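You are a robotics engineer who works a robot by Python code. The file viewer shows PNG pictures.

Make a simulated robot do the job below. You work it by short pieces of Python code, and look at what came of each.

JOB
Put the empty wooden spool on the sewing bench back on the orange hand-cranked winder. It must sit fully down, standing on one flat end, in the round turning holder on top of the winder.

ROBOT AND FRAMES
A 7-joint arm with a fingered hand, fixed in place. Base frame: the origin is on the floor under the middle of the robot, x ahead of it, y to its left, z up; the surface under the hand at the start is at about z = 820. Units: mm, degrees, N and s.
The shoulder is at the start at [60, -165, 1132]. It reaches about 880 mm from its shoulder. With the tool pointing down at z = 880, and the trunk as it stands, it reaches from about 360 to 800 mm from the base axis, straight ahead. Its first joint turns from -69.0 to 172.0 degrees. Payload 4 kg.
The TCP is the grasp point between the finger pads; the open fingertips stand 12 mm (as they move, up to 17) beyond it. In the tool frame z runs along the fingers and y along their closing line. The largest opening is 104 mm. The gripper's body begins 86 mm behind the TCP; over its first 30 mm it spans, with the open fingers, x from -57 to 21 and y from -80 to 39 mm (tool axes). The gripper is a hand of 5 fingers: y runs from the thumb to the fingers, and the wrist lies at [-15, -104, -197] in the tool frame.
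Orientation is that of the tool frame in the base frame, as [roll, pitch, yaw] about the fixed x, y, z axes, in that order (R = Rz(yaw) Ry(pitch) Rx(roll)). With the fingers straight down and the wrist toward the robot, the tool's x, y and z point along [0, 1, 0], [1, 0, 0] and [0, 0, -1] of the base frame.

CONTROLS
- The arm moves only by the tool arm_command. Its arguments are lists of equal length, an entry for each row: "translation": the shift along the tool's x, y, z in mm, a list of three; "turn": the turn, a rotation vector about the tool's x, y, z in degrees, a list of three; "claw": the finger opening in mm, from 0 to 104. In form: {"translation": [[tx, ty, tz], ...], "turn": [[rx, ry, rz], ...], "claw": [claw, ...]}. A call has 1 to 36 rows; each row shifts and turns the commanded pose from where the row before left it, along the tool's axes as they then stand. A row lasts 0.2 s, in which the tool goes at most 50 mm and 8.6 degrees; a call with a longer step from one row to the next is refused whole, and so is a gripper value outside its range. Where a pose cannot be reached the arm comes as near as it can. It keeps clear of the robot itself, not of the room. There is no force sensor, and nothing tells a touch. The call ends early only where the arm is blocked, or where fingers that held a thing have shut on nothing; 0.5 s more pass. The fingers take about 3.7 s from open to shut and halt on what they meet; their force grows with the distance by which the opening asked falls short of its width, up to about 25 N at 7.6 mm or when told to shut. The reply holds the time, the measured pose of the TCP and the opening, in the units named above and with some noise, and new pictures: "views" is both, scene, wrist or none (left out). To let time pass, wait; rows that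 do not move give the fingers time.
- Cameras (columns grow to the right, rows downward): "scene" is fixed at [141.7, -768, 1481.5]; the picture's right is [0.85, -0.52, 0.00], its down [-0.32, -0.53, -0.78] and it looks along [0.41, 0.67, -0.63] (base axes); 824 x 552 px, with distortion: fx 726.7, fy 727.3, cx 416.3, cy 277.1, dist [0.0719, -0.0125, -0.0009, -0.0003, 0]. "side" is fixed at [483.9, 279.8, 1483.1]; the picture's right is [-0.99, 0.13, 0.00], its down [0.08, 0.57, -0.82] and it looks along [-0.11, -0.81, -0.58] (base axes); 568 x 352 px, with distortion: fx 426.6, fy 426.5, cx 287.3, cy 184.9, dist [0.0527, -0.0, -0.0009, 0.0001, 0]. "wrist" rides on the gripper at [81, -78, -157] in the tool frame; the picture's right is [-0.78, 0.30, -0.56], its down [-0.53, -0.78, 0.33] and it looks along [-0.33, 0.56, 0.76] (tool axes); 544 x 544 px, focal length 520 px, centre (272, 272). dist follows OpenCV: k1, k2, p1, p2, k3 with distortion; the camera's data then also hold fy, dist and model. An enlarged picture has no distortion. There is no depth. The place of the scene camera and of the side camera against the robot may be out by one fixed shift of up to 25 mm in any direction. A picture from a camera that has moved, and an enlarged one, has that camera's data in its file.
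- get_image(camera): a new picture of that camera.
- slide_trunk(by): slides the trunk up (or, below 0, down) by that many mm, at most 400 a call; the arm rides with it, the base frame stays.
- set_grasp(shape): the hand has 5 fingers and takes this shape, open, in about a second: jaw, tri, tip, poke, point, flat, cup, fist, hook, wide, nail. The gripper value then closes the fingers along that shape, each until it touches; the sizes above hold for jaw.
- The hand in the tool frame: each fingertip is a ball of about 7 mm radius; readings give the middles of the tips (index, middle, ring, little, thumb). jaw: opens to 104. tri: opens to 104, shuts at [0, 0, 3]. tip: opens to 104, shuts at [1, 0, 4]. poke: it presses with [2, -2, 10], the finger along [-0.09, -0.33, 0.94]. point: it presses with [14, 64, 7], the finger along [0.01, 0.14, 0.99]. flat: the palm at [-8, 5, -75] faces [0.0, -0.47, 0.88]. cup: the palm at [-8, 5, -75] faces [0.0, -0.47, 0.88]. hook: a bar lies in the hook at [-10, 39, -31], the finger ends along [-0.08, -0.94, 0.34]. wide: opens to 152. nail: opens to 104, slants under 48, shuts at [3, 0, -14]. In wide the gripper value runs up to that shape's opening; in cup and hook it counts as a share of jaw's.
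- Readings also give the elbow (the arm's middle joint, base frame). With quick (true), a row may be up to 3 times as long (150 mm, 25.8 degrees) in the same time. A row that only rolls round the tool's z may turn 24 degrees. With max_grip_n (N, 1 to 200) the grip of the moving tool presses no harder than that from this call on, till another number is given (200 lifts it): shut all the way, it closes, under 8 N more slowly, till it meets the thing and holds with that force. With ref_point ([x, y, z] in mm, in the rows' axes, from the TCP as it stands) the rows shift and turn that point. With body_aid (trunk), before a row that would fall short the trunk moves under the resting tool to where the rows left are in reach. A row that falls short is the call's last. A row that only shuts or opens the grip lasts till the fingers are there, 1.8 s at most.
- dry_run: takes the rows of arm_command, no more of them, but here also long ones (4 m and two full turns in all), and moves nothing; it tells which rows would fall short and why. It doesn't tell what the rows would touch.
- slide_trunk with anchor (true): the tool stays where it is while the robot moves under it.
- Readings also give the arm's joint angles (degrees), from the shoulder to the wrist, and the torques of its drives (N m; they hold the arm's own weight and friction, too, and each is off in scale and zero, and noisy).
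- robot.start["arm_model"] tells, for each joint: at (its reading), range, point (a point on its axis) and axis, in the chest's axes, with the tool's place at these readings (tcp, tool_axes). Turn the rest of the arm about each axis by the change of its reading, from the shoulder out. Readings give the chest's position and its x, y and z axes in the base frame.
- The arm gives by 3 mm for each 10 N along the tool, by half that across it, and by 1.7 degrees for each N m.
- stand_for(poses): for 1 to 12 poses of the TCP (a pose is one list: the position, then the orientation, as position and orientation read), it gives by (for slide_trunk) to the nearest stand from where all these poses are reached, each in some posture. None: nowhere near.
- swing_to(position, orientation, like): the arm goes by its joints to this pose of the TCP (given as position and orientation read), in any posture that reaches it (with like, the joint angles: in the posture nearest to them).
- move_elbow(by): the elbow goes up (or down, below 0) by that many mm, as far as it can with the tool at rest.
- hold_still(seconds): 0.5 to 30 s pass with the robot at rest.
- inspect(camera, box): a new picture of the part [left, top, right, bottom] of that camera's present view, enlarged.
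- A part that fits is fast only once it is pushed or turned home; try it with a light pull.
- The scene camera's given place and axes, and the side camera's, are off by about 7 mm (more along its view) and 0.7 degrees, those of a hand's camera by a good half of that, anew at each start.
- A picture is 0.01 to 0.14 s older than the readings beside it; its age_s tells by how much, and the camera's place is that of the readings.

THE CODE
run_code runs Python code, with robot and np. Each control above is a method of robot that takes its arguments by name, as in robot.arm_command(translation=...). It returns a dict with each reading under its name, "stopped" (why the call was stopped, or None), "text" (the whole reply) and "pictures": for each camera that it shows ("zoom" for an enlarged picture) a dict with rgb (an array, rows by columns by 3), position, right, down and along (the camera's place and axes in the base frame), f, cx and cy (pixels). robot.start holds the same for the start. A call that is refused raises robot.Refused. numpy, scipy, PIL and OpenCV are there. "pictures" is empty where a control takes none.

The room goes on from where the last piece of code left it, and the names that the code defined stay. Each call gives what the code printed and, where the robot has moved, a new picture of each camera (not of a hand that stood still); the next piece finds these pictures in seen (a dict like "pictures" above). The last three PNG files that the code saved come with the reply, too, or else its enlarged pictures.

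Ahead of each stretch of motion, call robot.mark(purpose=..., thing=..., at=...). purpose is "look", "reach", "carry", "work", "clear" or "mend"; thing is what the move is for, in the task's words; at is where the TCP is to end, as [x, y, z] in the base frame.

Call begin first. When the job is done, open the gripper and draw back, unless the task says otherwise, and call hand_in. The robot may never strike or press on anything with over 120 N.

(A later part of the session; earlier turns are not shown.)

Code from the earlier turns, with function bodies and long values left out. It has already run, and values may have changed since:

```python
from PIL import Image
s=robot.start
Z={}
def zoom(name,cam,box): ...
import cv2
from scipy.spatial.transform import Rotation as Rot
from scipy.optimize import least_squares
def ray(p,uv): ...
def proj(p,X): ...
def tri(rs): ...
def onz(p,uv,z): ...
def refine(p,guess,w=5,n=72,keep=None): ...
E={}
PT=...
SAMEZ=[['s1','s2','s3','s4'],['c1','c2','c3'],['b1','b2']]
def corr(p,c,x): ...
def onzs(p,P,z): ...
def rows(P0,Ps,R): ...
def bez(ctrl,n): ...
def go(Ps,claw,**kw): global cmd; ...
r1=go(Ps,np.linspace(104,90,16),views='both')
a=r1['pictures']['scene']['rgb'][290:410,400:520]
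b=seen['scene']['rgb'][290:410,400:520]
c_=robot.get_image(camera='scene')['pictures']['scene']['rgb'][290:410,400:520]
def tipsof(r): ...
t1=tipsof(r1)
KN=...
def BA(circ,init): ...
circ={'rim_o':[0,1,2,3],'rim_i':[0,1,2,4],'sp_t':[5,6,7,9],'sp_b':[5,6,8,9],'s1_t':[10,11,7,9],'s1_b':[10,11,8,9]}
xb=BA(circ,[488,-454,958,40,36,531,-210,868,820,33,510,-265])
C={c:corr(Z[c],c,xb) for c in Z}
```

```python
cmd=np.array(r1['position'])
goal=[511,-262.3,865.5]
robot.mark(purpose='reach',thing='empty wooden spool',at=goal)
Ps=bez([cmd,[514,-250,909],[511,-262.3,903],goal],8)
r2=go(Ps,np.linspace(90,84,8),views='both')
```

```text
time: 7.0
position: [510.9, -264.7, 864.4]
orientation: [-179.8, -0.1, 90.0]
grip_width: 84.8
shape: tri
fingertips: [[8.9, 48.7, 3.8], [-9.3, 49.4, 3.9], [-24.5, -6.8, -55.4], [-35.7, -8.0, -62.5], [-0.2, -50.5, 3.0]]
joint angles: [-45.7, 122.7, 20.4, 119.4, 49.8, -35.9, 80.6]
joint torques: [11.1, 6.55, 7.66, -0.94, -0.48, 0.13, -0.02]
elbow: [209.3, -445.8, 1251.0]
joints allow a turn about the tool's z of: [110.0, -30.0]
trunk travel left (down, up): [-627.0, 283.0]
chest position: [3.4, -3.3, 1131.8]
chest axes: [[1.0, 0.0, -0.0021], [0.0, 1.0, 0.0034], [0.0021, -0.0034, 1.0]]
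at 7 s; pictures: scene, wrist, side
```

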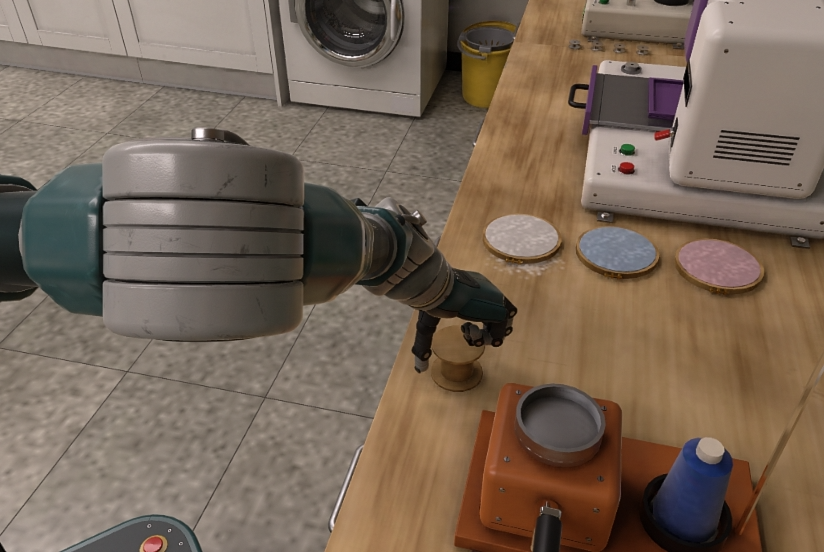

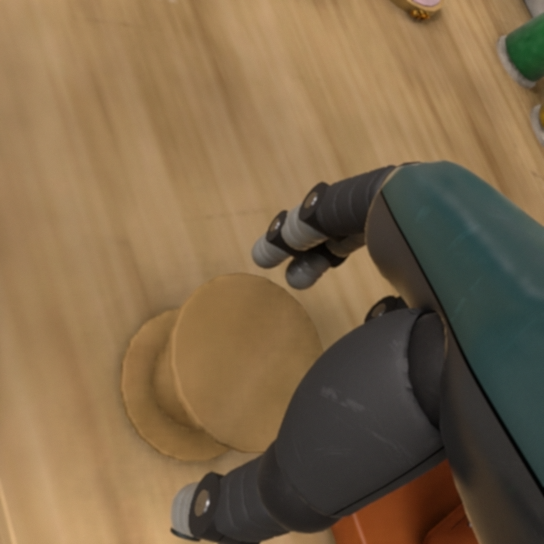

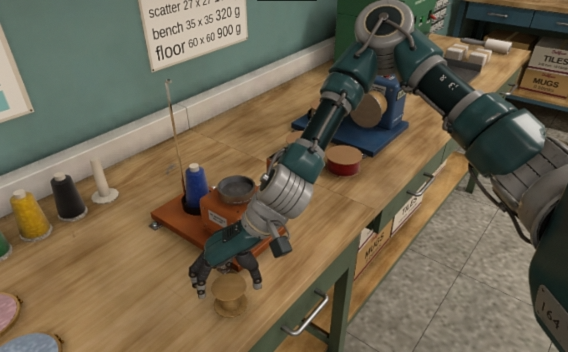

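```python
def circpts(c,r,n=72,R=np.eye(3)):
    t=np.linspace(0,2*np.pi,n,endpoint=False)
    return np.array(c)+np.c_[r*np.cos(t),r*np.sin(t),0*t]@R.T
def overlay(n,circs,extra=None):
    p=corr(Z[n],n,xb);im=p['rgb'].copy()
    for c,r,col in circs:
        for u,v in proj(p,circpts(c,r)): cv2.circle(im,(int(round(u)),int(round(v))),1,col,-1)
    if extra is not None:
        for u,v in extra: cv2.circle(im,(int(round(u)),int(round(v))),1,(0,0,255),-1)
    Image.fromarray(im).save(n+'.png')
zoom('wr_sp2','wrist',[90,220,390,520])
zoom('sd_sp2','side',[175,250,285,325])
zoom('sc_sp2','scene',[390,290,540,400])
p=corr(Z['wr_sp2'],'wr',xb)
T=[511,-262.3,867.6];B=[511,-262.3,820.9]
Et=refine(p,proj(p,circpts(T,32.2)),w=7,keep=lambda q:(q[1]<205 or q[0]<300))
Eb=refine(p,proj(p,circpts(B,32.2)),w=7,keep=lambda q:(q[0]<145 or (q[1]>415 and q[0]<220)))
for n in ['wr_sp2','sd_sp2','sc_sp2']: overlay(n,[(T,32.2,(0,255,0)),(B,32.2,(255,0,0))],np.vstack([Et,Eb]) if n[0]=='w' else None)
E['s1_t','wr_sp2']=Et;E['s1_b','wr_sp2']=Eb
xb=BA(circ,[488,-454,958,40,36,531,-210,868,820,33,510,-265])
```

```text
wr_sp2 (544, 544, 3) {'position': array([ 432.1, -182.7, 1023.2]), 'right': array([ 0.3 , -0.78,  0.56]), 'down': array([-0.78, -0.53, -0.33]), 'along': array([ 0.55, -0.33, -0.76]), 'f': 943.7, 'cx': 330.0, 'cy': 94.3, 'age_s': 0.043}
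sd_sp2 (351, 568, 3) {'position': array([ 483.9,  279.8, 1483.1]), 'right': array([-0.99,  0.13,  0.  ]), 'down': array([ 0.08,  0.57, -0.82]), 'along': array([-0.11, -0.81, -0.58]), 'f': 2005.6, 'cx': 552.3, 'cy': -305.0, 'age_s': 0.045}
sc_sp2 (549, 824, 3) {'position': array([ 141.7, -768. , 1481.5]), 'right': array([ 0.85, -0.52,  0.  ]), 'down': array([-0.32, -0.53, -0.78]), 'along': array([ 0.41,  0.67, -0.63]), 'f': 3638.7, 'cx': 168.7, 'cy': -64.5, 'age_s': 0.014}
cost 66.95608051754986
[[ 1.21 -0.54 16.8  -0.51  0.31 -0.  ]
 [ 2.9  -1.76  3.18 -0.61  0.15 -0.47]
 [ 3.58  2.52  4.37  0.2   0.45  0.02]] [-3.5  -1.86 -0.83]
[ 486.15 -458.17  953.94   39.71   35.6   526.67 -214.05  867.64  820.93   32.14  511.15 -262.48]
[0.64 0.74 0.72 0.13 0.13 0.62 0.69 0.93 1.06 0.1  0.59 0.66]
s1 [ 486.22 -400.13  930.36]
s2 [ 544.34 -458.06  930.16]
s3 [ 428.19 -457.87  930.42]
s4 [ 486.13 -515.98  930.37]
b1 [ 522.86 -350.36  828.78]
b2 [ 678.4  -504.14  828.77]
c1 [ 492.85 -339.61  837.74]
c2 [ 689.77 -536.08  837.75]
c3 [ 380.66 -450.95  837.78]
cone [ 577.27 -549.89  952.04]
at 7 s; pictures: wr_sp2.png, sd_sp2.png, sc_sp2.png
```

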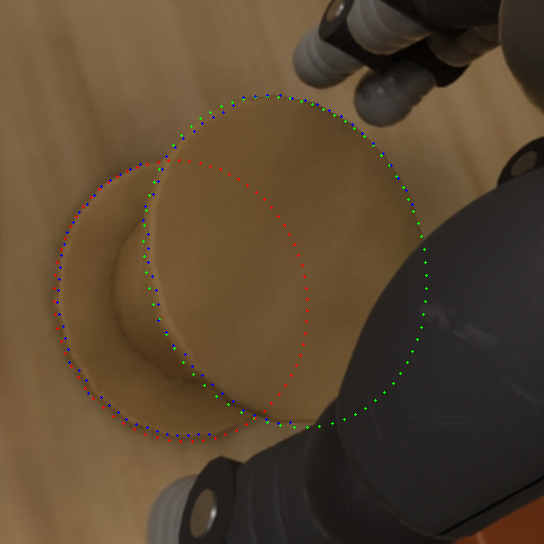

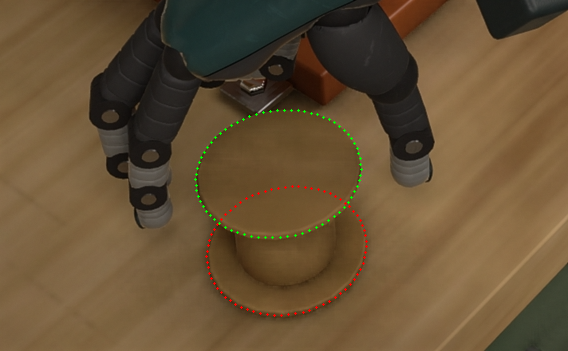

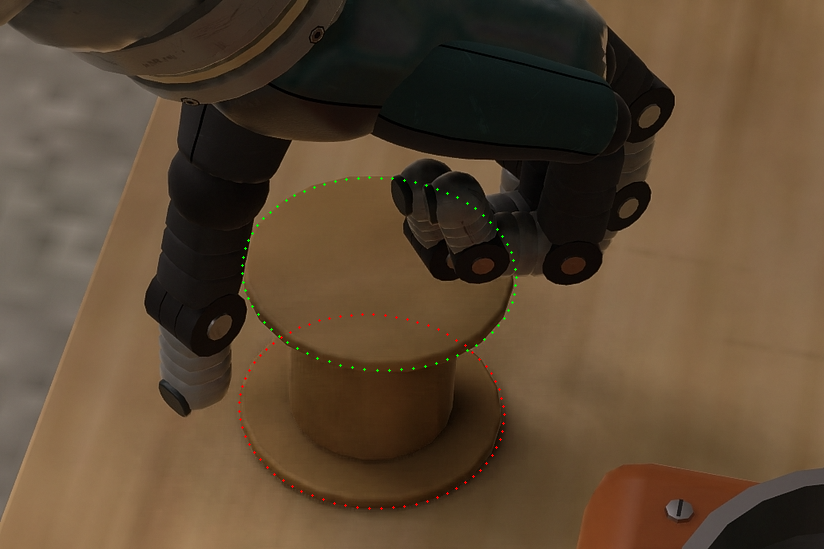

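```python
cmd=np.array(r2['position'])
goal=[511.4,-262.4,864.9]
robot.mark(purpose='reach',thing='empty wooden spool',at=goal)
r3=go([goal,goal],[78,0],max_grip_n=14,views='both')
zoom('wr_sp3','wrist',[90,220,390,520])
zoom('sd_sp3','side',[175,250,285,325])
zoom('sc_sp3','scene',[390,290,540,400])
T=[511.15,-262.5,867.6];B=[511.15,-262.5,820.9]
for n in ['wr_sp3','sd_sp3','sc_sp3']: overlay(n,[(T,32.2,(0,255,0)),(B,32.2,(255,0,0))])
```

```text
time: 9.3
position: [511.5, -261.2, 866.3]
orientation: [-179.9, -0.1, 90.0]
grip_width: 45.4
shape: tri
fingertips: [[8.6, 28.8, 3.9], [-9.3, 28.1, 3.9], [-24.5, -7.0, -59.9], [-36.0, -7.1, -66.6], [-0.3, -32.1, 3.2]]
joint angles: [-46.0, 123.0, 20.8, 119.4, 49.7, -36.1, 81.1]
joint torques: [11.0, 7.0, 7.53, -0.94, -0.42, 0.1, -0.1]
elbow: [208.8, -445.7, 1250.1]
joints allow a turn about the tool's z of: [110.0, -30.0]
trunk travel left (down, up): [-627.0, 283.0]
chest position: [3.3, -3.3, 1131.8]
chest axes: [[1.0, 0.0, -0.0021], [0.0, 1.0, 0.0033], [0.0021, -0.0033, 1.0]]
wr_sp3 (544, 544, 3) {'position': array([ 433.6, -180.4, 1023.4]), 'right': array([ 0.29, -0.78,  0.56]), 'down': array([-0.78, -0.53, -0.33]), 'along': array([ 0.56, -0.33, -0.76]), 'f': 943.7, 'cx': 330.0, 'cy': 94.3, 'age_s': 0.027}
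sd_sp3 (351, 568, 3) {'position': array([ 483.9,  279.8, 1483.1]), 'right': array([-0.99,  0.13,  0.  ]), 'down': array([ 0.08,  0.57, -0.82]), 'along': array([-0.11, -0.81, -0.58]), 'f': 2005.6, 'cx': 552.3, 'cy': -305.0, 'age_s': 0.03}
sc_sp3 (549, 824, 3) {'position': array([ 141.7, -768. , 1481.5]), 'right': array([ 0.85, -0.52,  0.  ]), 'down': array([-0.32, -0.53, -0.78]), 'along': array([ 0.41,  0.67, -0.63]), 'f': 3638.7, 'cx': 168.7, 'cy': -64.5, 'age_s': 0.032}
at 9 s; pictures: scene, wrist, side, wr_sp3.png, sd_sp3.png, sc_sp3.png
```

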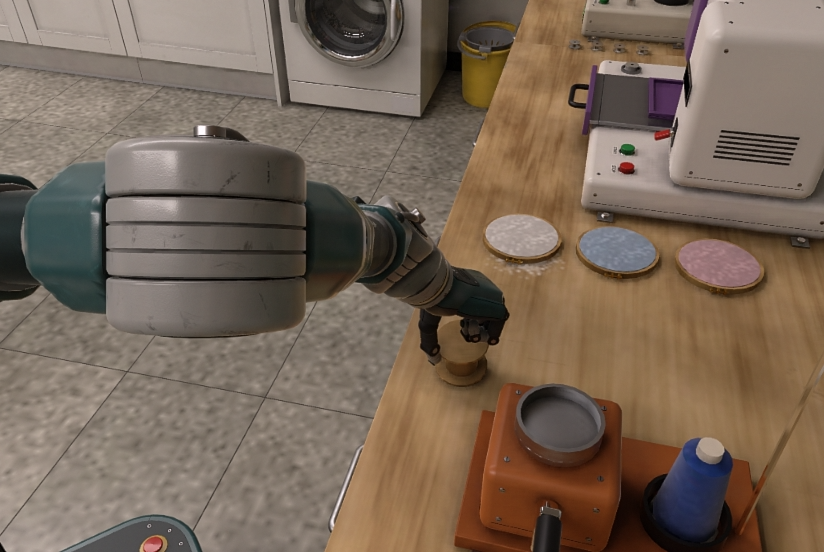

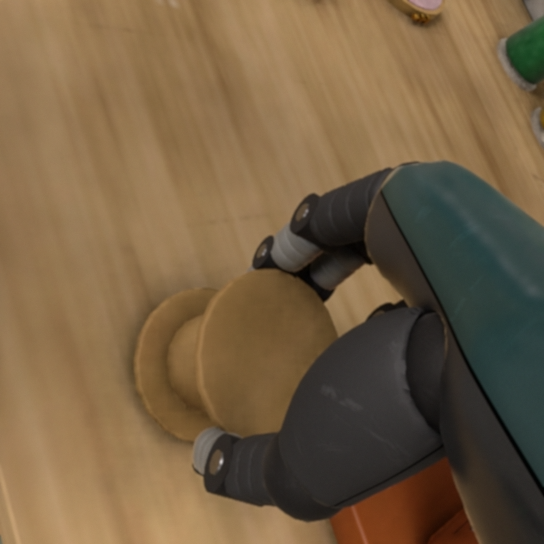

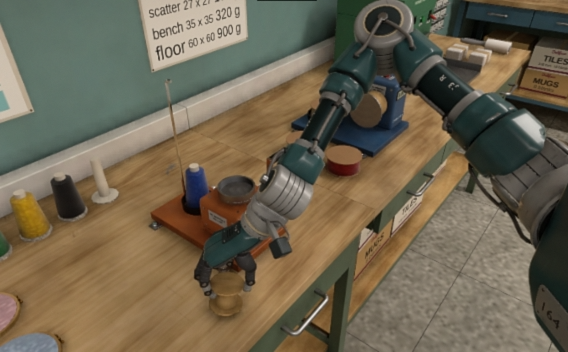

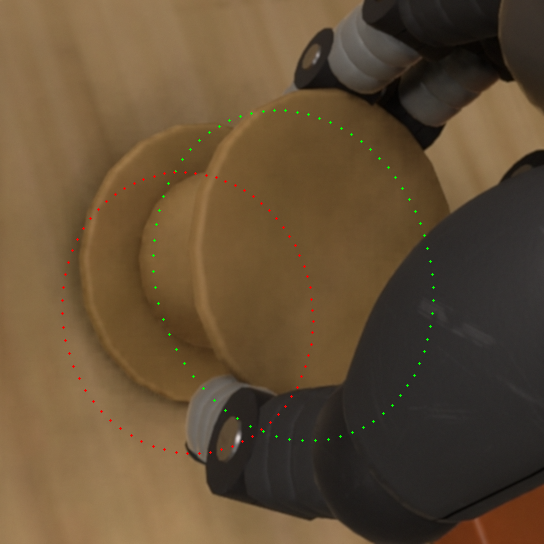

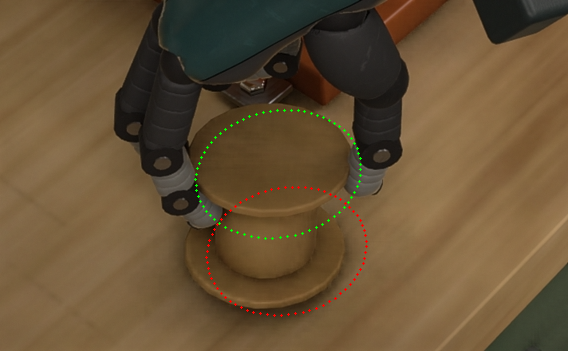

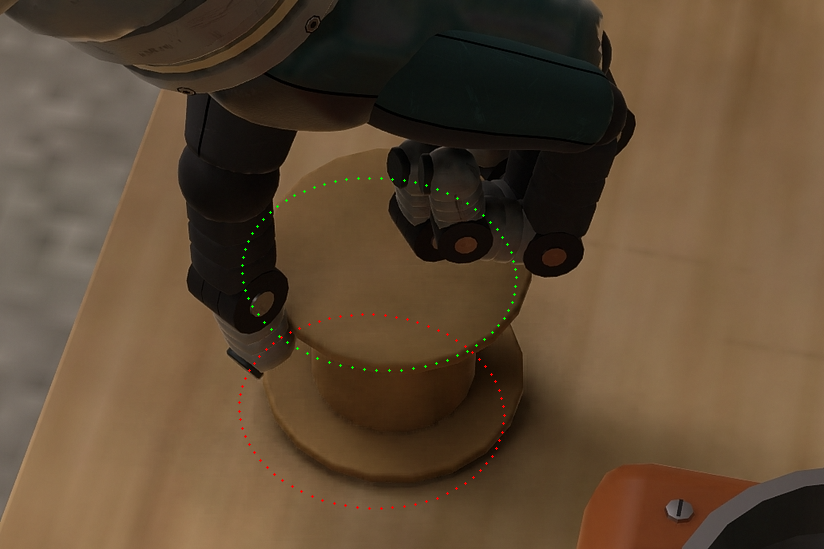

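```python
zoom('wr_sp3','wrist',[90,220,390,520])
zoom('sd_sp3','side',[185,258,275,322])
zoom('sc_sp3','scene',[390,300,540,400])
```

```text
wr_sp3 (544, 544, 3) {'position': array([ 433.6, -180.4, 1023.4]), 'right': array([ 0.29, -0.78,  0.56]), 'down': array([-0.78, -0.53, -0.33]), 'along': array([ 0.56, -0.33, -0.76]), 'f': 943.7, 'cx': 330.0, 'cy': 94.3, 'age_s': 0.027}
sd_sp3 (351, 568, 3) {'position': array([ 483.9,  279.8, 1483.1]), 'right': array([-0.99,  0.13,  0.  ]), 'down': array([ 0.08,  0.57, -0.82]), 'along': array([-0.11, -0.81, -0.58]), 'f': 2351.3, 'cx': 598.2, 'cy': -401.5, 'age_s': 0.03}
sc_sp3 (549, 824, 3) {'position': array([ 141.7, -768. , 1481.5]), 'right': array([ 0.85, -0.52,  0.  ]), 'down': array([-0.32, -0.53, -0.78]), 'along': array([ 0.41,  0.67, -0.63]), 'f': 3998.1, 'cx': 144.7, 'cy': -125.5, 'age_s': 0.032}
at 9 s; pictures: wr_sp3.png, sd_sp3.png, sc_sp3.png
```

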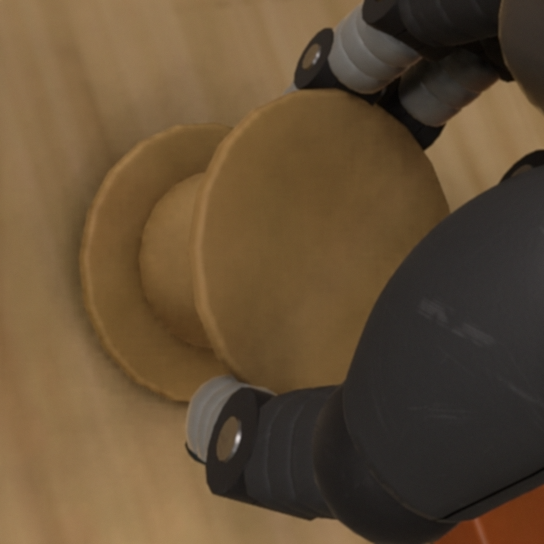

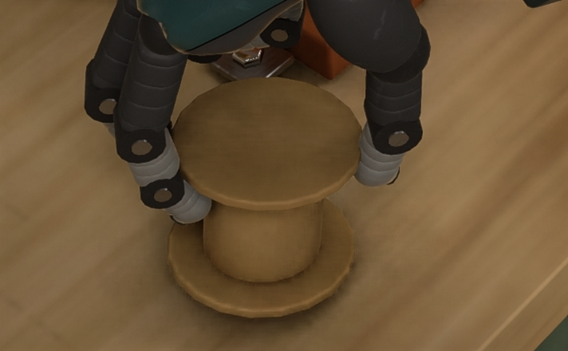

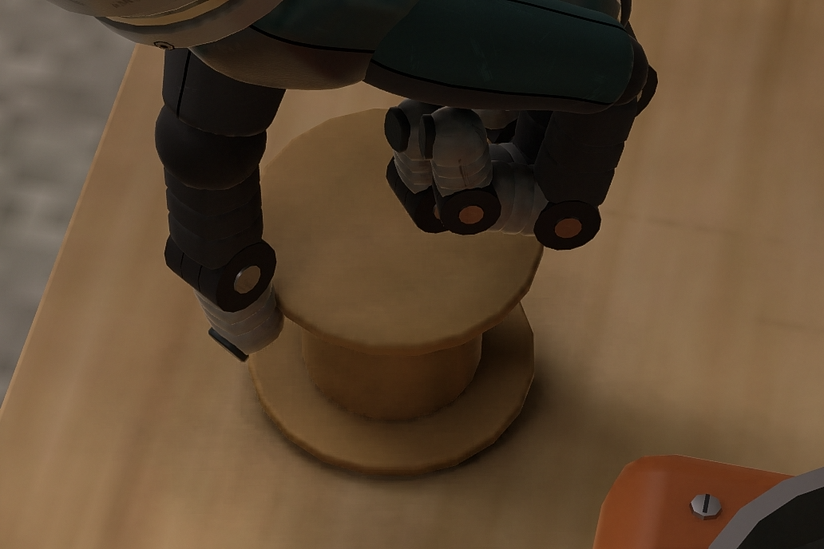

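```python
H=46.7;RS=32.15
def fit_spool(obs,x0):
    CC={c:corr(Z[c],c,xb) for _,c in obs}
    def res(x):
        a=np.array([x[3],x[4],1]);a/=np.linalg.norm(a);r=[]
        for (k,c),P in obs.items():
            p=CC[c];P=np.array(P,float);cen=x[:3]-(H*a if k=='b' else 0)
            d=p['along']+((P[:,:1]-p['cx'])/p['f'])*p['right']+((P[:,1:]-p['cy'])/p['f'])*p['down']
            Q=p['position']+d*(((cen-p['position'])@a)/(d@a))[:,None]
            r.append(np.linalg.norm(Q-cen,axis=1)-RS)
        return np.concatenate(r)
    o=least_squares(res,x0,loss='soft_l1',f_scale=.5);x=o.x
    a=np.array([x[3],x[4],1]);a/=np.linalg.norm(a)
    print('top',x[:3],'bottom',x[:3]-H*a,'lean',np.degrees(np.arctan(x[3:])),'rms',np.sqrt(np.mean(o.fun**2)))
    return x[:3],a
obs3={('t','wr_sp3'):[(330,89),(295,92),(255,111),(222,142),(200,185),(191,240),(194,295),(210,342),(232,372),(375,104),(410,133),(435,172),(448,205)],
('b','wr_sp3'):[(215,124),(180,125),(140,142),(108,172),(86,215),(80,265),(88,315),(110,356),(140,384),(175,400)],
('t','sd_sp3'):[(265,77),(225,82),(192,102),(178,122),(190,186),(220,204),(265,211),(310,204),(345,184),(358,122),(338,98),(305,82)],
('b','sd_sp3'):[(170,235),(170,264),(186,292),(215,311),(255,318),(300,311),(335,290),(353,258),(350,225),(335,205)],
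('t','sc_sp3'):[(375,108),(335,117),(295,139),(268,168),(287,316),(320,337),(365,352),(415,354),(465,343),(505,317),(530,287),(542,252)],
('b','sc_sp3'):[(254,382),(272,420),(305,450),(350,471),(400,477),(450,467),(495,441),(523,407),(535,368),(532,330)]}
T3,a3=fit_spool(obs3,[512,-262,872,0,0])
for c in ['wr_sp3','sd_sp3','sc_sp3']: fit_spool({k:v for k,v in obs3.items() if k[1]==c},[512,-262,872,0,0])
fit_spool({k:v for k,v in obs3.items() if k[1][0]!='w'},[512,-262,872,0,0])
tp=tipsof(r3)-T3;print(tp@a3,np.linalg.norm(np.cross(tp,a3),axis=1))
```

```text
top [ 514.21 -265.    872.79] bottom [ 519.78 -259.46  826.75] lean [-6.91 -6.86] rms 0.5636604229429
top [ 514.34 -264.93  873.34] bottom [ 520.18 -259.14  827.37] lean [-7.24 -7.18] rms 0.23117130441148082
top [ 513.67 -260.01  878.39] bottom [ 519.05 -254.97  832.27] lean [-6.66 -6.23] rms 0.47040034847432377
top [ 514.31 -264.74  872.08] bottom [ 519.99 -258.68  826.13] lean [-7.04 -7.51] rms 0.289071022225817
top [ 513.94 -264.92  872.6 ] bottom [ 519.37 -259.59  826.52] lean [-6.73 -6.6 ] rms 0.5332038941824718
[-14.86 -12.68  56.24  64.2   -5.75] [26.87 24.96 14.57 24.99 35.83]
at 9 s; pictures: none, as the robot has not moved
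```

```python
robot.mark(purpose='carry',thing='empty wooden spool',at=[510,-266,935])
cmd=np.array(r3['position'])
Ps=bez([cmd,cmd+[0,0,40],[510,-266,935]],6)
r4=go(Ps,0,views='both')
def zoomat(name,cam,X,hw,hh):
    base={'scene':Z['sc_0'],'side':Z['sd_0']}[cam]
    u,v=proj(corr(base,name,xb),X)[0]
    zoom(name,cam,[int(u-hw),int(v-hh),int(u+hw),int(v+hh)])
zoom('wr_sp4','wrist',[90,220,390,520])
X=np.array(r4['position'])+[4,0,-15]
zoomat('sd_sp4','side',X,45,32);zoomat('sc_sp4','scene',X,75,50)
```

```text
time: 10.8
position: [511.2, -265.2, 934.8]
orientation: [-179.9, -0.2, 90.0]
grip_width: 40.0
shape: tri
fingertips: [[8.4, 25.0, 4.1], [-9.1, 23.7, 2.7], [-25.0, -3.8, -66.3], [-37.1, -5.2, -71.2], [-1.2, -27.9, 1.9]]
joint angles: [-30.9, 124.8, 15.6, 120.7, 67.3, -36.4, 68.4]
joint torques: [10.23, 8.96, 7.34, -2.29, -0.31, 0.19, -0.08]
elbow: [175.7, -442.2, 1291.4]
joints allow a turn about the tool's z of: [130.0, -10.0]
trunk travel left (down, up): [-627.0, 283.0]
chest position: [3.1, -3.3, 1131.8]
chest axes: [[1.0, 0.0, -0.0018], [0.0, 1.0, 0.0033], [0.0018, -0.0033, 1.0]]
wr_sp4 (544, 544, 3) {'position': array([ 432.4, -184.1, 1093.3]), 'right': array([ 0.3 , -0.78,  0.55]), 'down': array([-0.78, -0.53, -0.33]), 'along': array([ 0.55, -0.33, -0.76]), 'f': 943.7, 'cx': 330.0, 'cy': 94.3, 'age_s': 0.045}
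sd_sp4 (351, 568, 3) {'position': array([ 483.9,  279.8, 1483.1]), 'right': array([-0.99,  0.13,  0.  ]), 'down': array([ 0.08,  0.57, -0.82]), 'along': array([-0.11, -0.81, -0.58]), 'f': 2345.2, 'cx': 630.6, 'cy': -263.8, 'age_s': 0.014}
sc_sp4 (549, 824, 3) {'position': array([ 141.7, -768. , 1481.5]), 'right': array([ 0.85, -0.52,  0.  ]), 'down': array([-0.32, -0.53, -0.78]), 'along': array([ 0.41,  0.67, -0.63]), 'f': 3997.0, 'cx': 150.2, 'cy': 88.3, 'age_s': 0.016}
at 11 s; pictures: scene, wrist, side, wr_sp4.png, sd_sp4.png, sc_sp4.png
```

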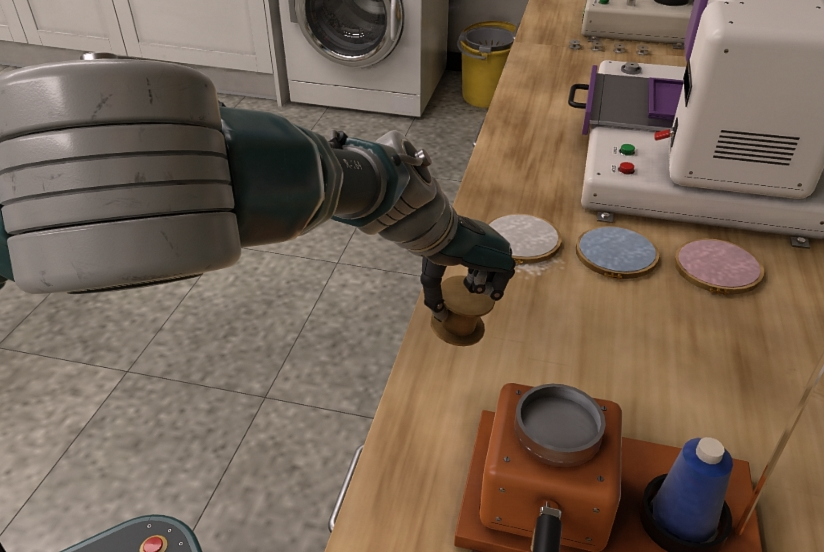

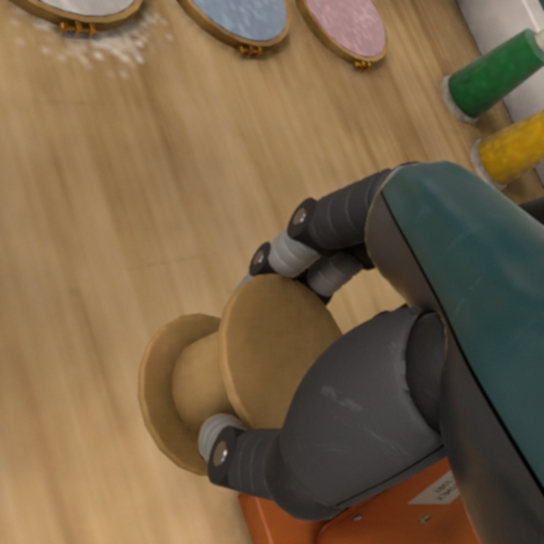

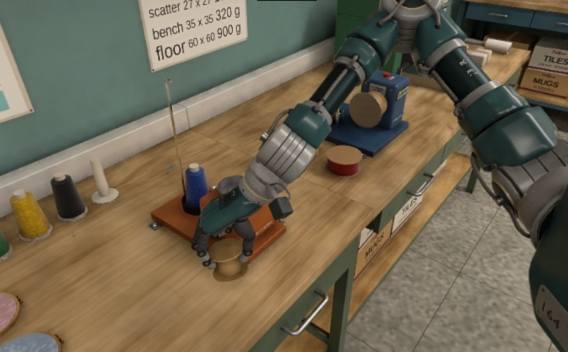

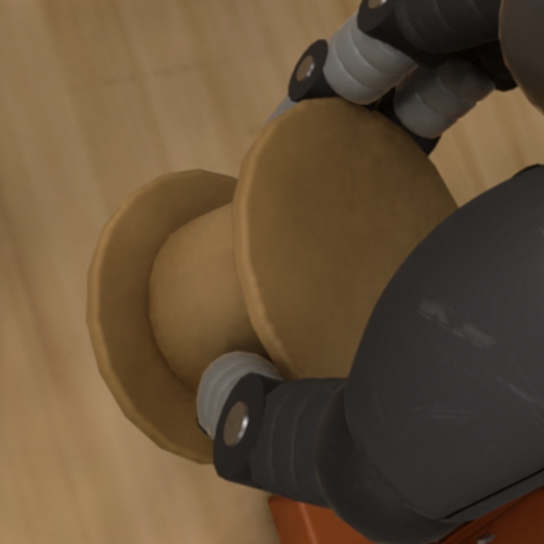

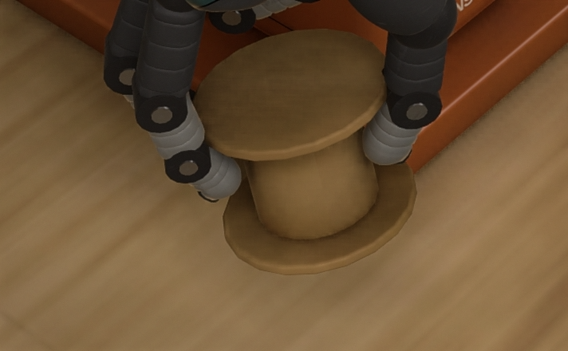

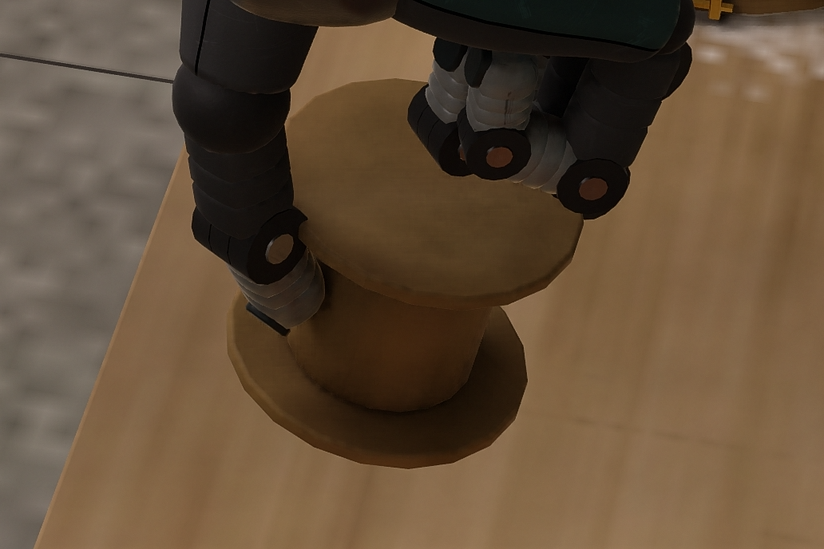

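```python
obs4={('t','wr_sp4'):[(330,97),(298,102),(268,123),(244,158),(233,205),(235,262),(250,320),(272,361),(370,107),(405,132),(435,168),(455,203)],
('b','wr_sp4'):[(230,176),(198,169),(165,174),(130,196),(103,229),(88,275),(88,325),(101,374),(128,418),(165,449),(205,464)],
('t','sd_sp4'):[(315,29),(275,34),(235,53),(206,80),(208,145),(235,158),(270,160),(315,152),(355,133),(381,105),(383,58),(355,36)],
('b','sd_sp4'):[(224,208),(225,238),(242,262),(275,273),(315,273),(360,259),(395,235),(414,205),(414,175)],
('t','sc_sp4'):[(420,81),(385,78),(345,85),(310,100),(290,120),(325,264),(365,288),(410,304),(460,310),(505,305),(545,288),(572,261),(583,228)],
('b','sc_sp4'):[(231,312),(228,352),(243,390),(272,423),(310,447),(360,464),(410,468),(455,462),(492,444),(518,415),(527,378),(522,343),(505,313)]}
T4,a4=fit_spool(obs4,[512,-262,942,0,0])
for c in ['wr_sp4','sd_sp4','sc_sp4']: fit_spool({k:v for k,v in obs4.items() if k[1]==c},[512,-262,942,0,0])
tp=tipsof(r4)-T4;print(tp@a4,np.linalg.norm(np.cross(tp,a4),axis=1))
def pose(r): return np.array(r['position']),Rot.from_euler('xyz',r['orientation'],degrees=True).as_matrix()
p4,R4=pose(r4)
print('in tool',(T4-p4)@R4,a4@R4)
ax=np.cross(a4,[0,0,1]);ang=np.arcsin(np.linalg.norm(ax));print(np.degrees(ang))
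Rl=Rot.from_rotvec(ax/np.linalg.norm(ax)*ang).as_matrix()
print('tips about spool when level',tp@Rl.T)
```

```text
top [ 510.88 -272.61  950.37] bottom [ 505.9  -266.36  904.36] lean [ 6.18 -7.73] rms 0.8547489906988084
top [ 511.08 -271.04  951.  ] bottom [ 505.78 -265.38  904.94] lean [ 6.56 -7.01] rms 0.15551620735032085
top [ 510.92 -269.02  954.68] bottom [ 505.28 -263.84  908.62] lean [ 6.98 -6.42] rms 0.4286502866927064
top [ 509.35 -275.14  952.73] bottom [ 504.15 -268.39  906.81] lean [ 6.47 -8.36] rms 0.33853525745780016
[-18.81 -15.28  51.93  58.19 -20.94] [30.41 26.12 14.07 24.79 25.78]
in tool [ -7.35  -0.35 -15.59] [-0.13  0.1  -0.99]
9.85048268641145
tips about spool when level [[ 27.38  13.23 -18.81]
 [ 25.82  -3.95 -15.28]
 [ -8.88 -10.91  51.93]
 [-10.86 -22.28  58.19]
 [-25.52   3.63 -20.94]]
at 11 s; pictures: none, as the robot has not moved
```

```python
def mkrows(p0,Ra,Ps,Rs):
    tr=[];tu=[]
    for p,R in zip(Ps,Rs):
        tr.append((Ra.T@(np.array(p)-p0)).round(2).tolist());tu.append(np.degrees(Rot.from_matrix(Ra.T@R).as_rotvec()).round(3).tolist())
        p0,Ra=np.array(p),R
    return tr,tu
def level(a):
    ax=np.cross(a,[0,0,1]);return ax/np.linalg.norm(ax)*np.arcsin(np.linalg.norm(ax))
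a=np.array([np.tan(np.radians(6.5)),np.tan(np.radians(-7.2)),1]);a/=np.linalg.norm(a)
rv=level(a);Rg=Rot.from_rotvec(rv).as_matrix()@R4
Bt=(np.array([505.8,-266.3,904.6])-p4)@R4
HC=xb[21:24]
goal=np.array([HC[0],HC[1],HC[2]+14])-Rg@Bt
print(goal,Rot.from_matrix(Rg).as_euler('xyz',degrees=True))
n=14
Ps=bez([p4,[509,-275,1050],[goal[0],goal[1]+15,1075],goal],n)
u=np.clip(np.arange(1,n+1)/(n-2),0,1);u=u*u*(3-2*u)
Rs=[Rot.from_rotvec(rv*k).as_matrix()@R4 for k in u]
print(np.array([p+R@Bt for p,R in zip(Ps,Rs)]))
tr,tu=mkrows(p4,R4,Ps,Rs)
tr2,tu2=mkrows(p4,R4,list(Ps)+[goal-[0,0,27],goal+[0,0,80]],Rs+[Rg,Rg])
print(robot.dry_run(translation=tr2,turn=tu2,claw=[0]*len(tr2))['text'])
```

```text
[ 488.13 -453.28  998.18] [173.6    6.96  89.62]
[[ 505.79 -266.76  908.45]
 [ 505.66 -268.72  919.14]
 [ 505.22 -273.65  935.11]
 [ 504.24 -283.37  954.2 ]
 [ 502.57 -299.    973.65]
 [ 500.24 -320.33  990.74]
 [ 497.45 -345.84 1003.47]
 [ 494.45 -373.43 1010.64]
 [ 491.54 -400.71 1011.59]
 [ 489.03 -424.98 1006.06]
 [ 487.27 -443.15  994.95]
 [ 486.41 -453.35  981.82]
 [ 486.16 -457.29  971.72]
 [ 486.15 -458.17  967.94]]
every row is in reach
fingertips at the last pose, as now bent (base frame): [[512.0, -445.0, 1076.0], [511.0, -462.0, 1079.0], [475.0, -470.0, 1146.0], [473.0, -481.0, 1152.0], [459.0, -454.0, 1073.0]]
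at 11 s; pictures: scene, wrist, side
```

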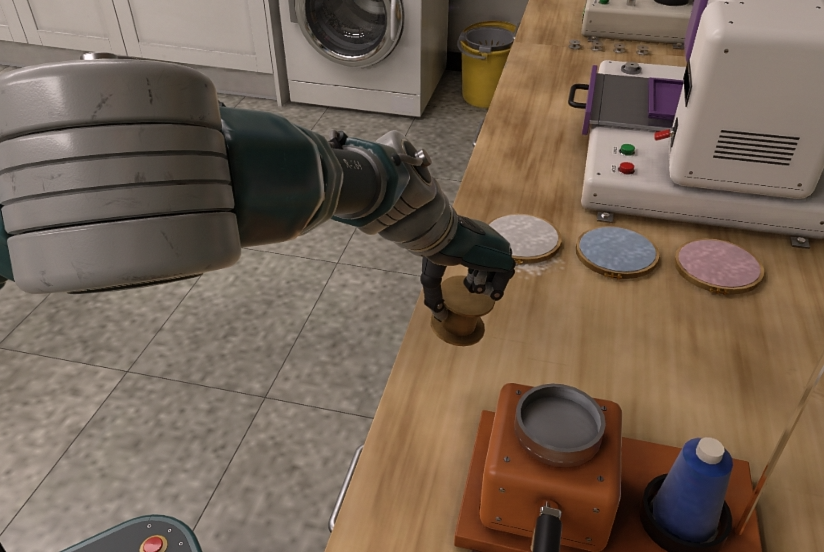

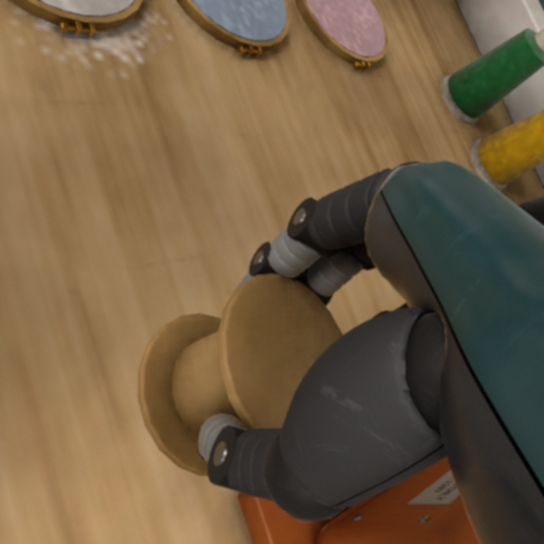

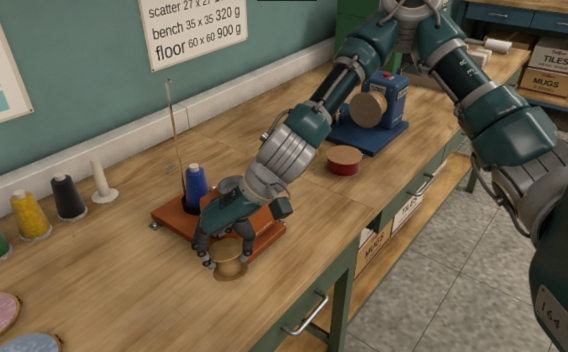

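```python
robot.mark(purpose='carry',thing='empty wooden spool',at=goal.round(1).tolist())
r5=robot.arm_command(translation=tr,turn=tu,claw=[0]*len(tr),views='both');print(r5['text'])
zoom('wr_sp5','wrist',[60,220,380,540])
X=HC+[0,0,25]
zoomat('sd_sp5','side',X,45,32);zoomat('sc_sp5','scene',X,105,72)
```

```text
time: 13.9
position: [487.1, -454.5, 998.5]
orientation: [173.7, 7.0, 89.7]
grip_width: 40.0
shape: tri
fingertips: [[8.4, 25.0, 4.1], [-9.1, 23.7, 2.7], [-25.0, -3.8, -66.3], [-37.1, -5.2, -71.2], [-1.2, -27.9, 1.9]]
joint angles: [15.5, 110.4, -21.9, 110.0, 85.3, -38.4, 21.1]
joint torques: [5.86, 13.86, 9.04, -1.69, -0.33, 0.8, -0.02]
elbow: [48.8, -486.8, 1243.3]
joints allow a turn about the tool's z of: [170.0, -180.0]
trunk travel left (down, up): [-627.0, 283.0]
chest position: [1.1, -4.8, 1132.4]
chest axes: [[1.0, 0.0, -0.0012], [0.0, 1.0, 0.0041], [0.0012, -0.0041, 1.0]]
wr_sp5 (544, 544, 3) {'position': array([ 392. , -355.1, 1135.7]), 'right': array([ 0.23, -0.7 ,  0.68]), 'down': array([-0.74, -0.58, -0.35]), 'along': array([ 0.64, -0.42, -0.65]), 'f': 884.7, 'cx': 360.4, 'cy': 88.4, 'age_s': 0.047}
sd_sp5 (351, 568, 3) {'position': array([ 483.9,  279.8, 1483.1]), 'right': array([-0.99,  0.13,  0.  ]), 'down': array([ 0.08,  0.57, -0.82]), 'along': array([-0.11, -0.81, -0.58]), 'f': 2339.1, 'cx': 570.0, 'cy': 229.7, 'age_s': 0.016}
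sc_sp5 (549, 824, 3) {'position': array([ 141.7, -768. , 1481.5]), 'right': array([ 0.85, -0.52,  0.  ]), 'down': array([-0.32, -0.53, -0.78]), 'along': array([ 0.41,  0.67, -0.63]), 'f': 2785.9, 'cx': -146.1, 'cy': -182.5, 'age_s': 0.018}
at 14 s; pictures: scene, wrist, side, wr_sp5.png, sd_sp5.png, sc_sp5.png
```

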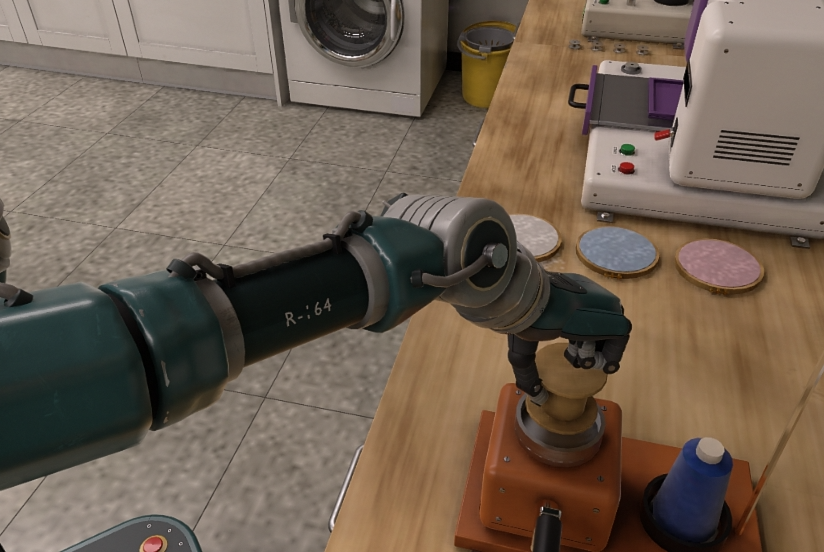

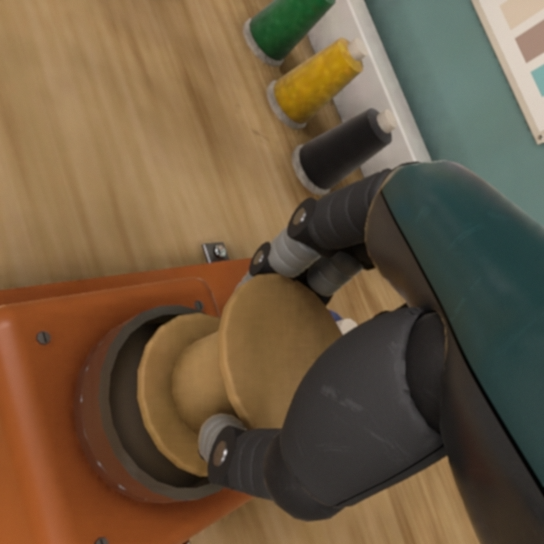

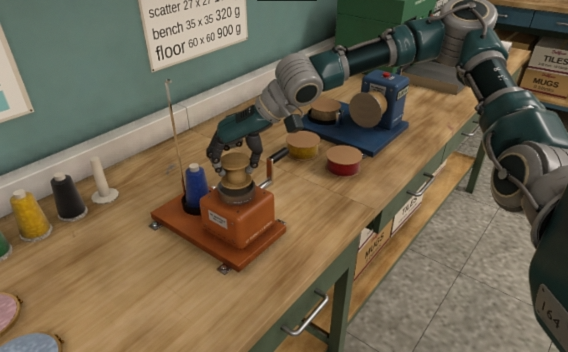

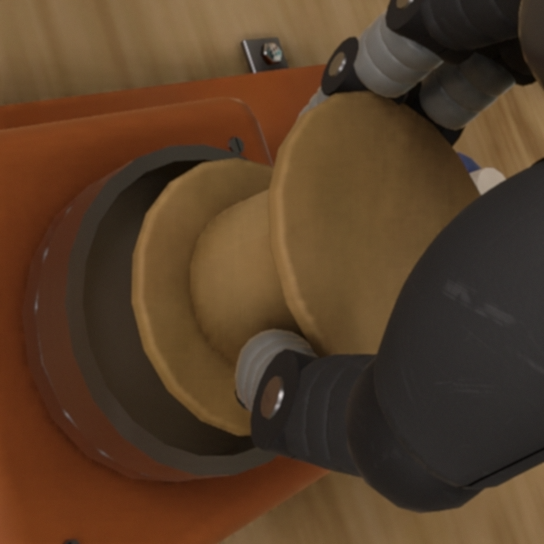

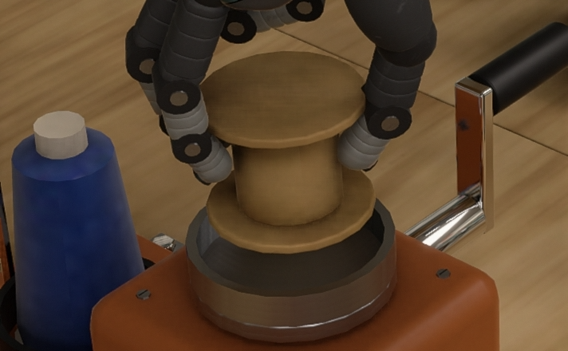

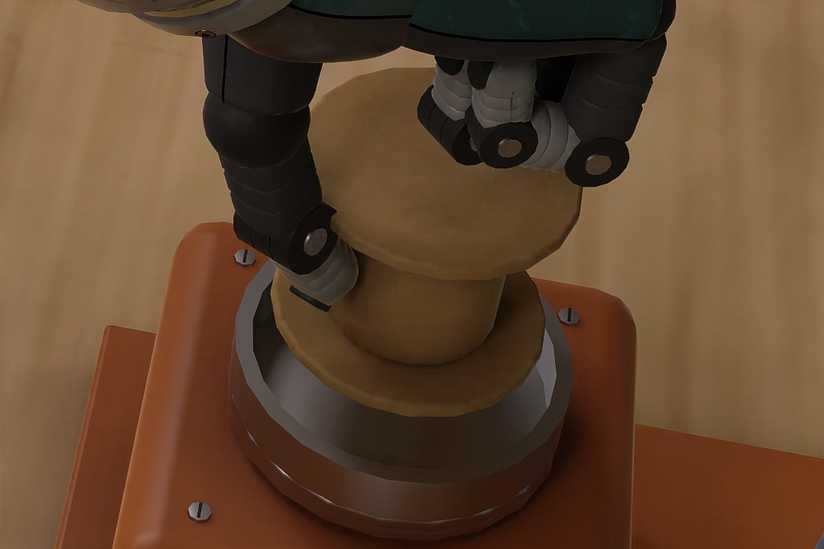

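```python
def conv(P,a,b):
    P=np.array(P,float);return (P-[Z[a]['cx'],Z[a]['cy']])/Z[a]['f']*Z[b]['f']+[Z[b]['cx'],Z[b]['cy']]
obs5={('t','wr_sp5'):conv(obs4['t','wr_sp4'],'wr_sp4','wr_sp5'),('b','wr_sp5'):conv(obs4['b','wr_sp4'],'wr_sp4','wr_sp5'),
('t','sd_sp5'):[(285,52),(245,57),(215,71),(215,134),(245,145),(280,149),(320,143),(350,127),(362,83),(345,64),(318,55)],
('b','sd_sp5'):[(207,205),(213,228),(240,247),(285,254),(325,248),(358,231),(375,207),(372,182)],
('t','sc_sp5'):[(430,68),(395,68),(355,78),(325,96),(360,253),(400,271),(450,280),(500,277),(540,261),(570,234),(581,200)],
('b','sc_sp5'):[(272,290),(279,330),(302,365),(340,394),(385,412),(430,417),(475,411),(515,389),(540,357),(546,320),(535,287)]}
T5,a5=fit_spool(obs5,[486,-458,1015,0,0])
fit_spool({k:v for k,v in obs5.items() if k[1][0]!='w'},[486,-458,1015,0,0])
fit_spool({k:v for k,v in obs5.items() if k[1][0]=='w'},[486,-458,1015,0,0])
p=corr(Z['wr_sp5'],'wr',xb)
Po=np.array([(215,148),(175,146),(135,160),(103,188),(80,228),(69,275),(72,335),(90,390),(122,436),(160,463),(200,476),(240,473)],float)
Pi=np.array([(180,160),(145,174),(115,200),(94,238),(84,285),(88,335),(105,383),(133,420),(168,445),(205,456),(240,453)],float)
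def rr(x):
    return np.r_[np.linalg.norm(onzs(p,Po,x[2])[:,:2]-x[:2],axis=1)-39.7,np.linalg.norm(onzs(p,Pi,x[2])[:,:2]-x[:2],axis=1)-35.6,(x[2]-HC[2])*.3]
print('holder by wrist',least_squares(rr,HC).x,'fixed',HC)
for n in ['wr_sp5','sd_sp5','sc_sp5']: overlay(n,[(HC,35.6,(0,255,0)),(HC,39.7,(0,255,0)),(T5-H*a5,32.2,(255,0,0)),(T5,32.2,(255,0,0))])
```

```text
top [ 485.41 -458.07 1015.24] bottom [ 485.41 -458.17  968.54] lean [0.01 0.12] rms 0.5081054485218134
top [ 485.27 -458.14 1015.23] bottom [ 485.16 -458.32  968.53] lean [0.14 0.21] rms 0.5943526374192438
top [ 485.9  -458.07 1014.93] bottom [ 485.82 -458.19  968.23] lean [0.1  0.15] rms 0.15484652006196425
holder by wrist [ 486.39 -457.88  953.7 ] fixed [ 486.15 -458.17  953.94]
at 14 s; pictures: wr_sp5.png, sd_sp5.png, sc_sp5.png
```

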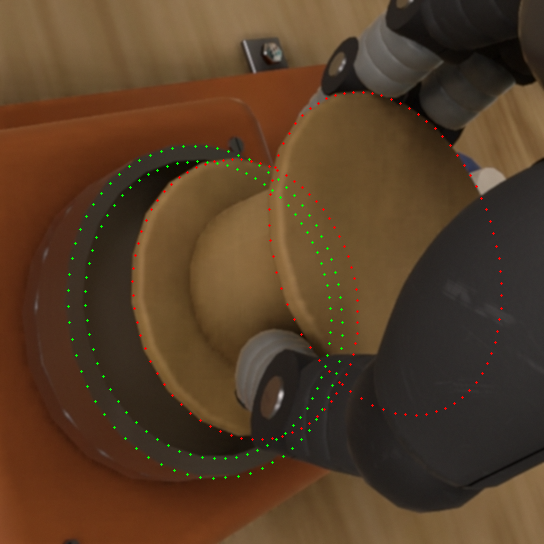

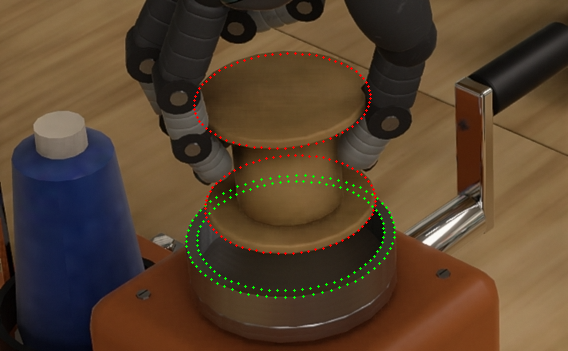

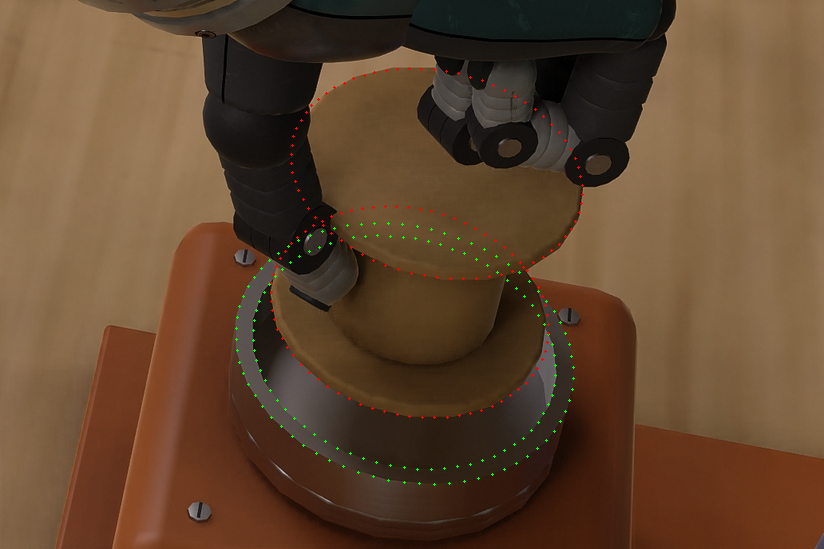

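```python
p5,R5=pose(r5)
goal=p5+[0.7,0.1,-26.8]
robot.mark(purpose='carry',thing='empty wooden spool',at=goal.round(1).tolist())
Ps=bez([p5,p5+[0.7,0.1,-8],goal],6)
tr,tu=mkrows(p5,R5,Ps,[R5]*6)
r6=robot.arm_command(translation=tr,turn=tu,claw=[0]*6,views='both');print(r6['text'])
zoom('wr_sp6','wrist',[60,220,380,540])
zoomat('sd_sp6','side',X,45,32);zoomat('sc_sp6','scene',X,105,72)
Bs=np.array([HC[0],HC[1],HC[2]-12.0])
for n in ['wr_sp6','sd_sp6','sc_sp6']: overlay(n,[(HC,35.6,(0,255,0)),(Bs,32.2,(255,0,0)),(Bs+[0,0,H],32.2,(255,0,0))])
print(tipsof(r6)-HC)
```

```text
time: 15.6
position: [488.1, -455.1, 971.1]
orientation: [173.7, 7.0, 89.7]
grip_width: 40.0
shape: tri
fingertips: [[8.4, 25.0, 4.1], [-9.1, 23.7, 2.7], [-25.0, -3.8, -66.3], [-37.1, -5.2, -71.2], [-1.2, -27.9, 1.9]]
joint angles: [14.3, 108.4, -23.9, 110.3, 80.3, -36.3, 24.1]
joint torques: [6.37, 14.13, 8.91, -1.24, -0.14, 0.72, -0.05]
elbow: [53.4, -491.5, 1235.2]
joints allow a turn about the tool's z of: [170.0, -180.0]
trunk travel left (down, up): [-627.0, 283.0]
chest position: [1.1, -4.7, 1132.4]
chest axes: [[1.0, 0.0, -0.0013], [0.0, 1.0, 0.0041], [0.0013, -0.0041, 1.0]]
wr_sp6 (544, 544, 3) {'position': array([ 393. , -356.3, 1110. ]), 'right': array([ 0.23, -0.7 ,  0.67]), 'down': array([-0.74, -0.58, -0.35]), 'along': array([ 0.63, -0.42, -0.65]), 'f': 884.7, 'cx': 360.4, 'cy': 88.4, 'age_s': 0.031}
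sd_sp6 (351, 568, 3) {'position': array([ 483.9,  279.8, 1483.1]), 'right': array([-0.99,  0.13,  0.  ]), 'down': array([ 0.08,  0.57, -0.82]), 'along': array([-0.11, -0.81, -0.58]), 'f': 2339.1, 'cx': 570.0, 'cy': 229.7, 'age_s': 0.033}
sc_sp6 (549, 824, 3) {'position': array([ 141.7, -768. , 1481.5]), 'right': array([ 0.85, -0.52,  0.  ]), 'down': array([-0.32, -0.53, -0.78]), 'along': array([ 0.41,  0.67, -0.63]), 'f': 2785.9, 'cx': -146.1, 'cy': -182.5, 'age_s': 0.035}
[[ 27.29  11.11  14.81]
 [ 25.76  -6.1   18.18]
 [ -9.19 -13.71  85.2 ]
 [-11.18 -25.13  91.35]
 [-25.58   1.42  12.39]]
at 16 s; pictures: scene, wrist, side, wr_sp6.png, sd_sp6.png, sc_sp6.png
```

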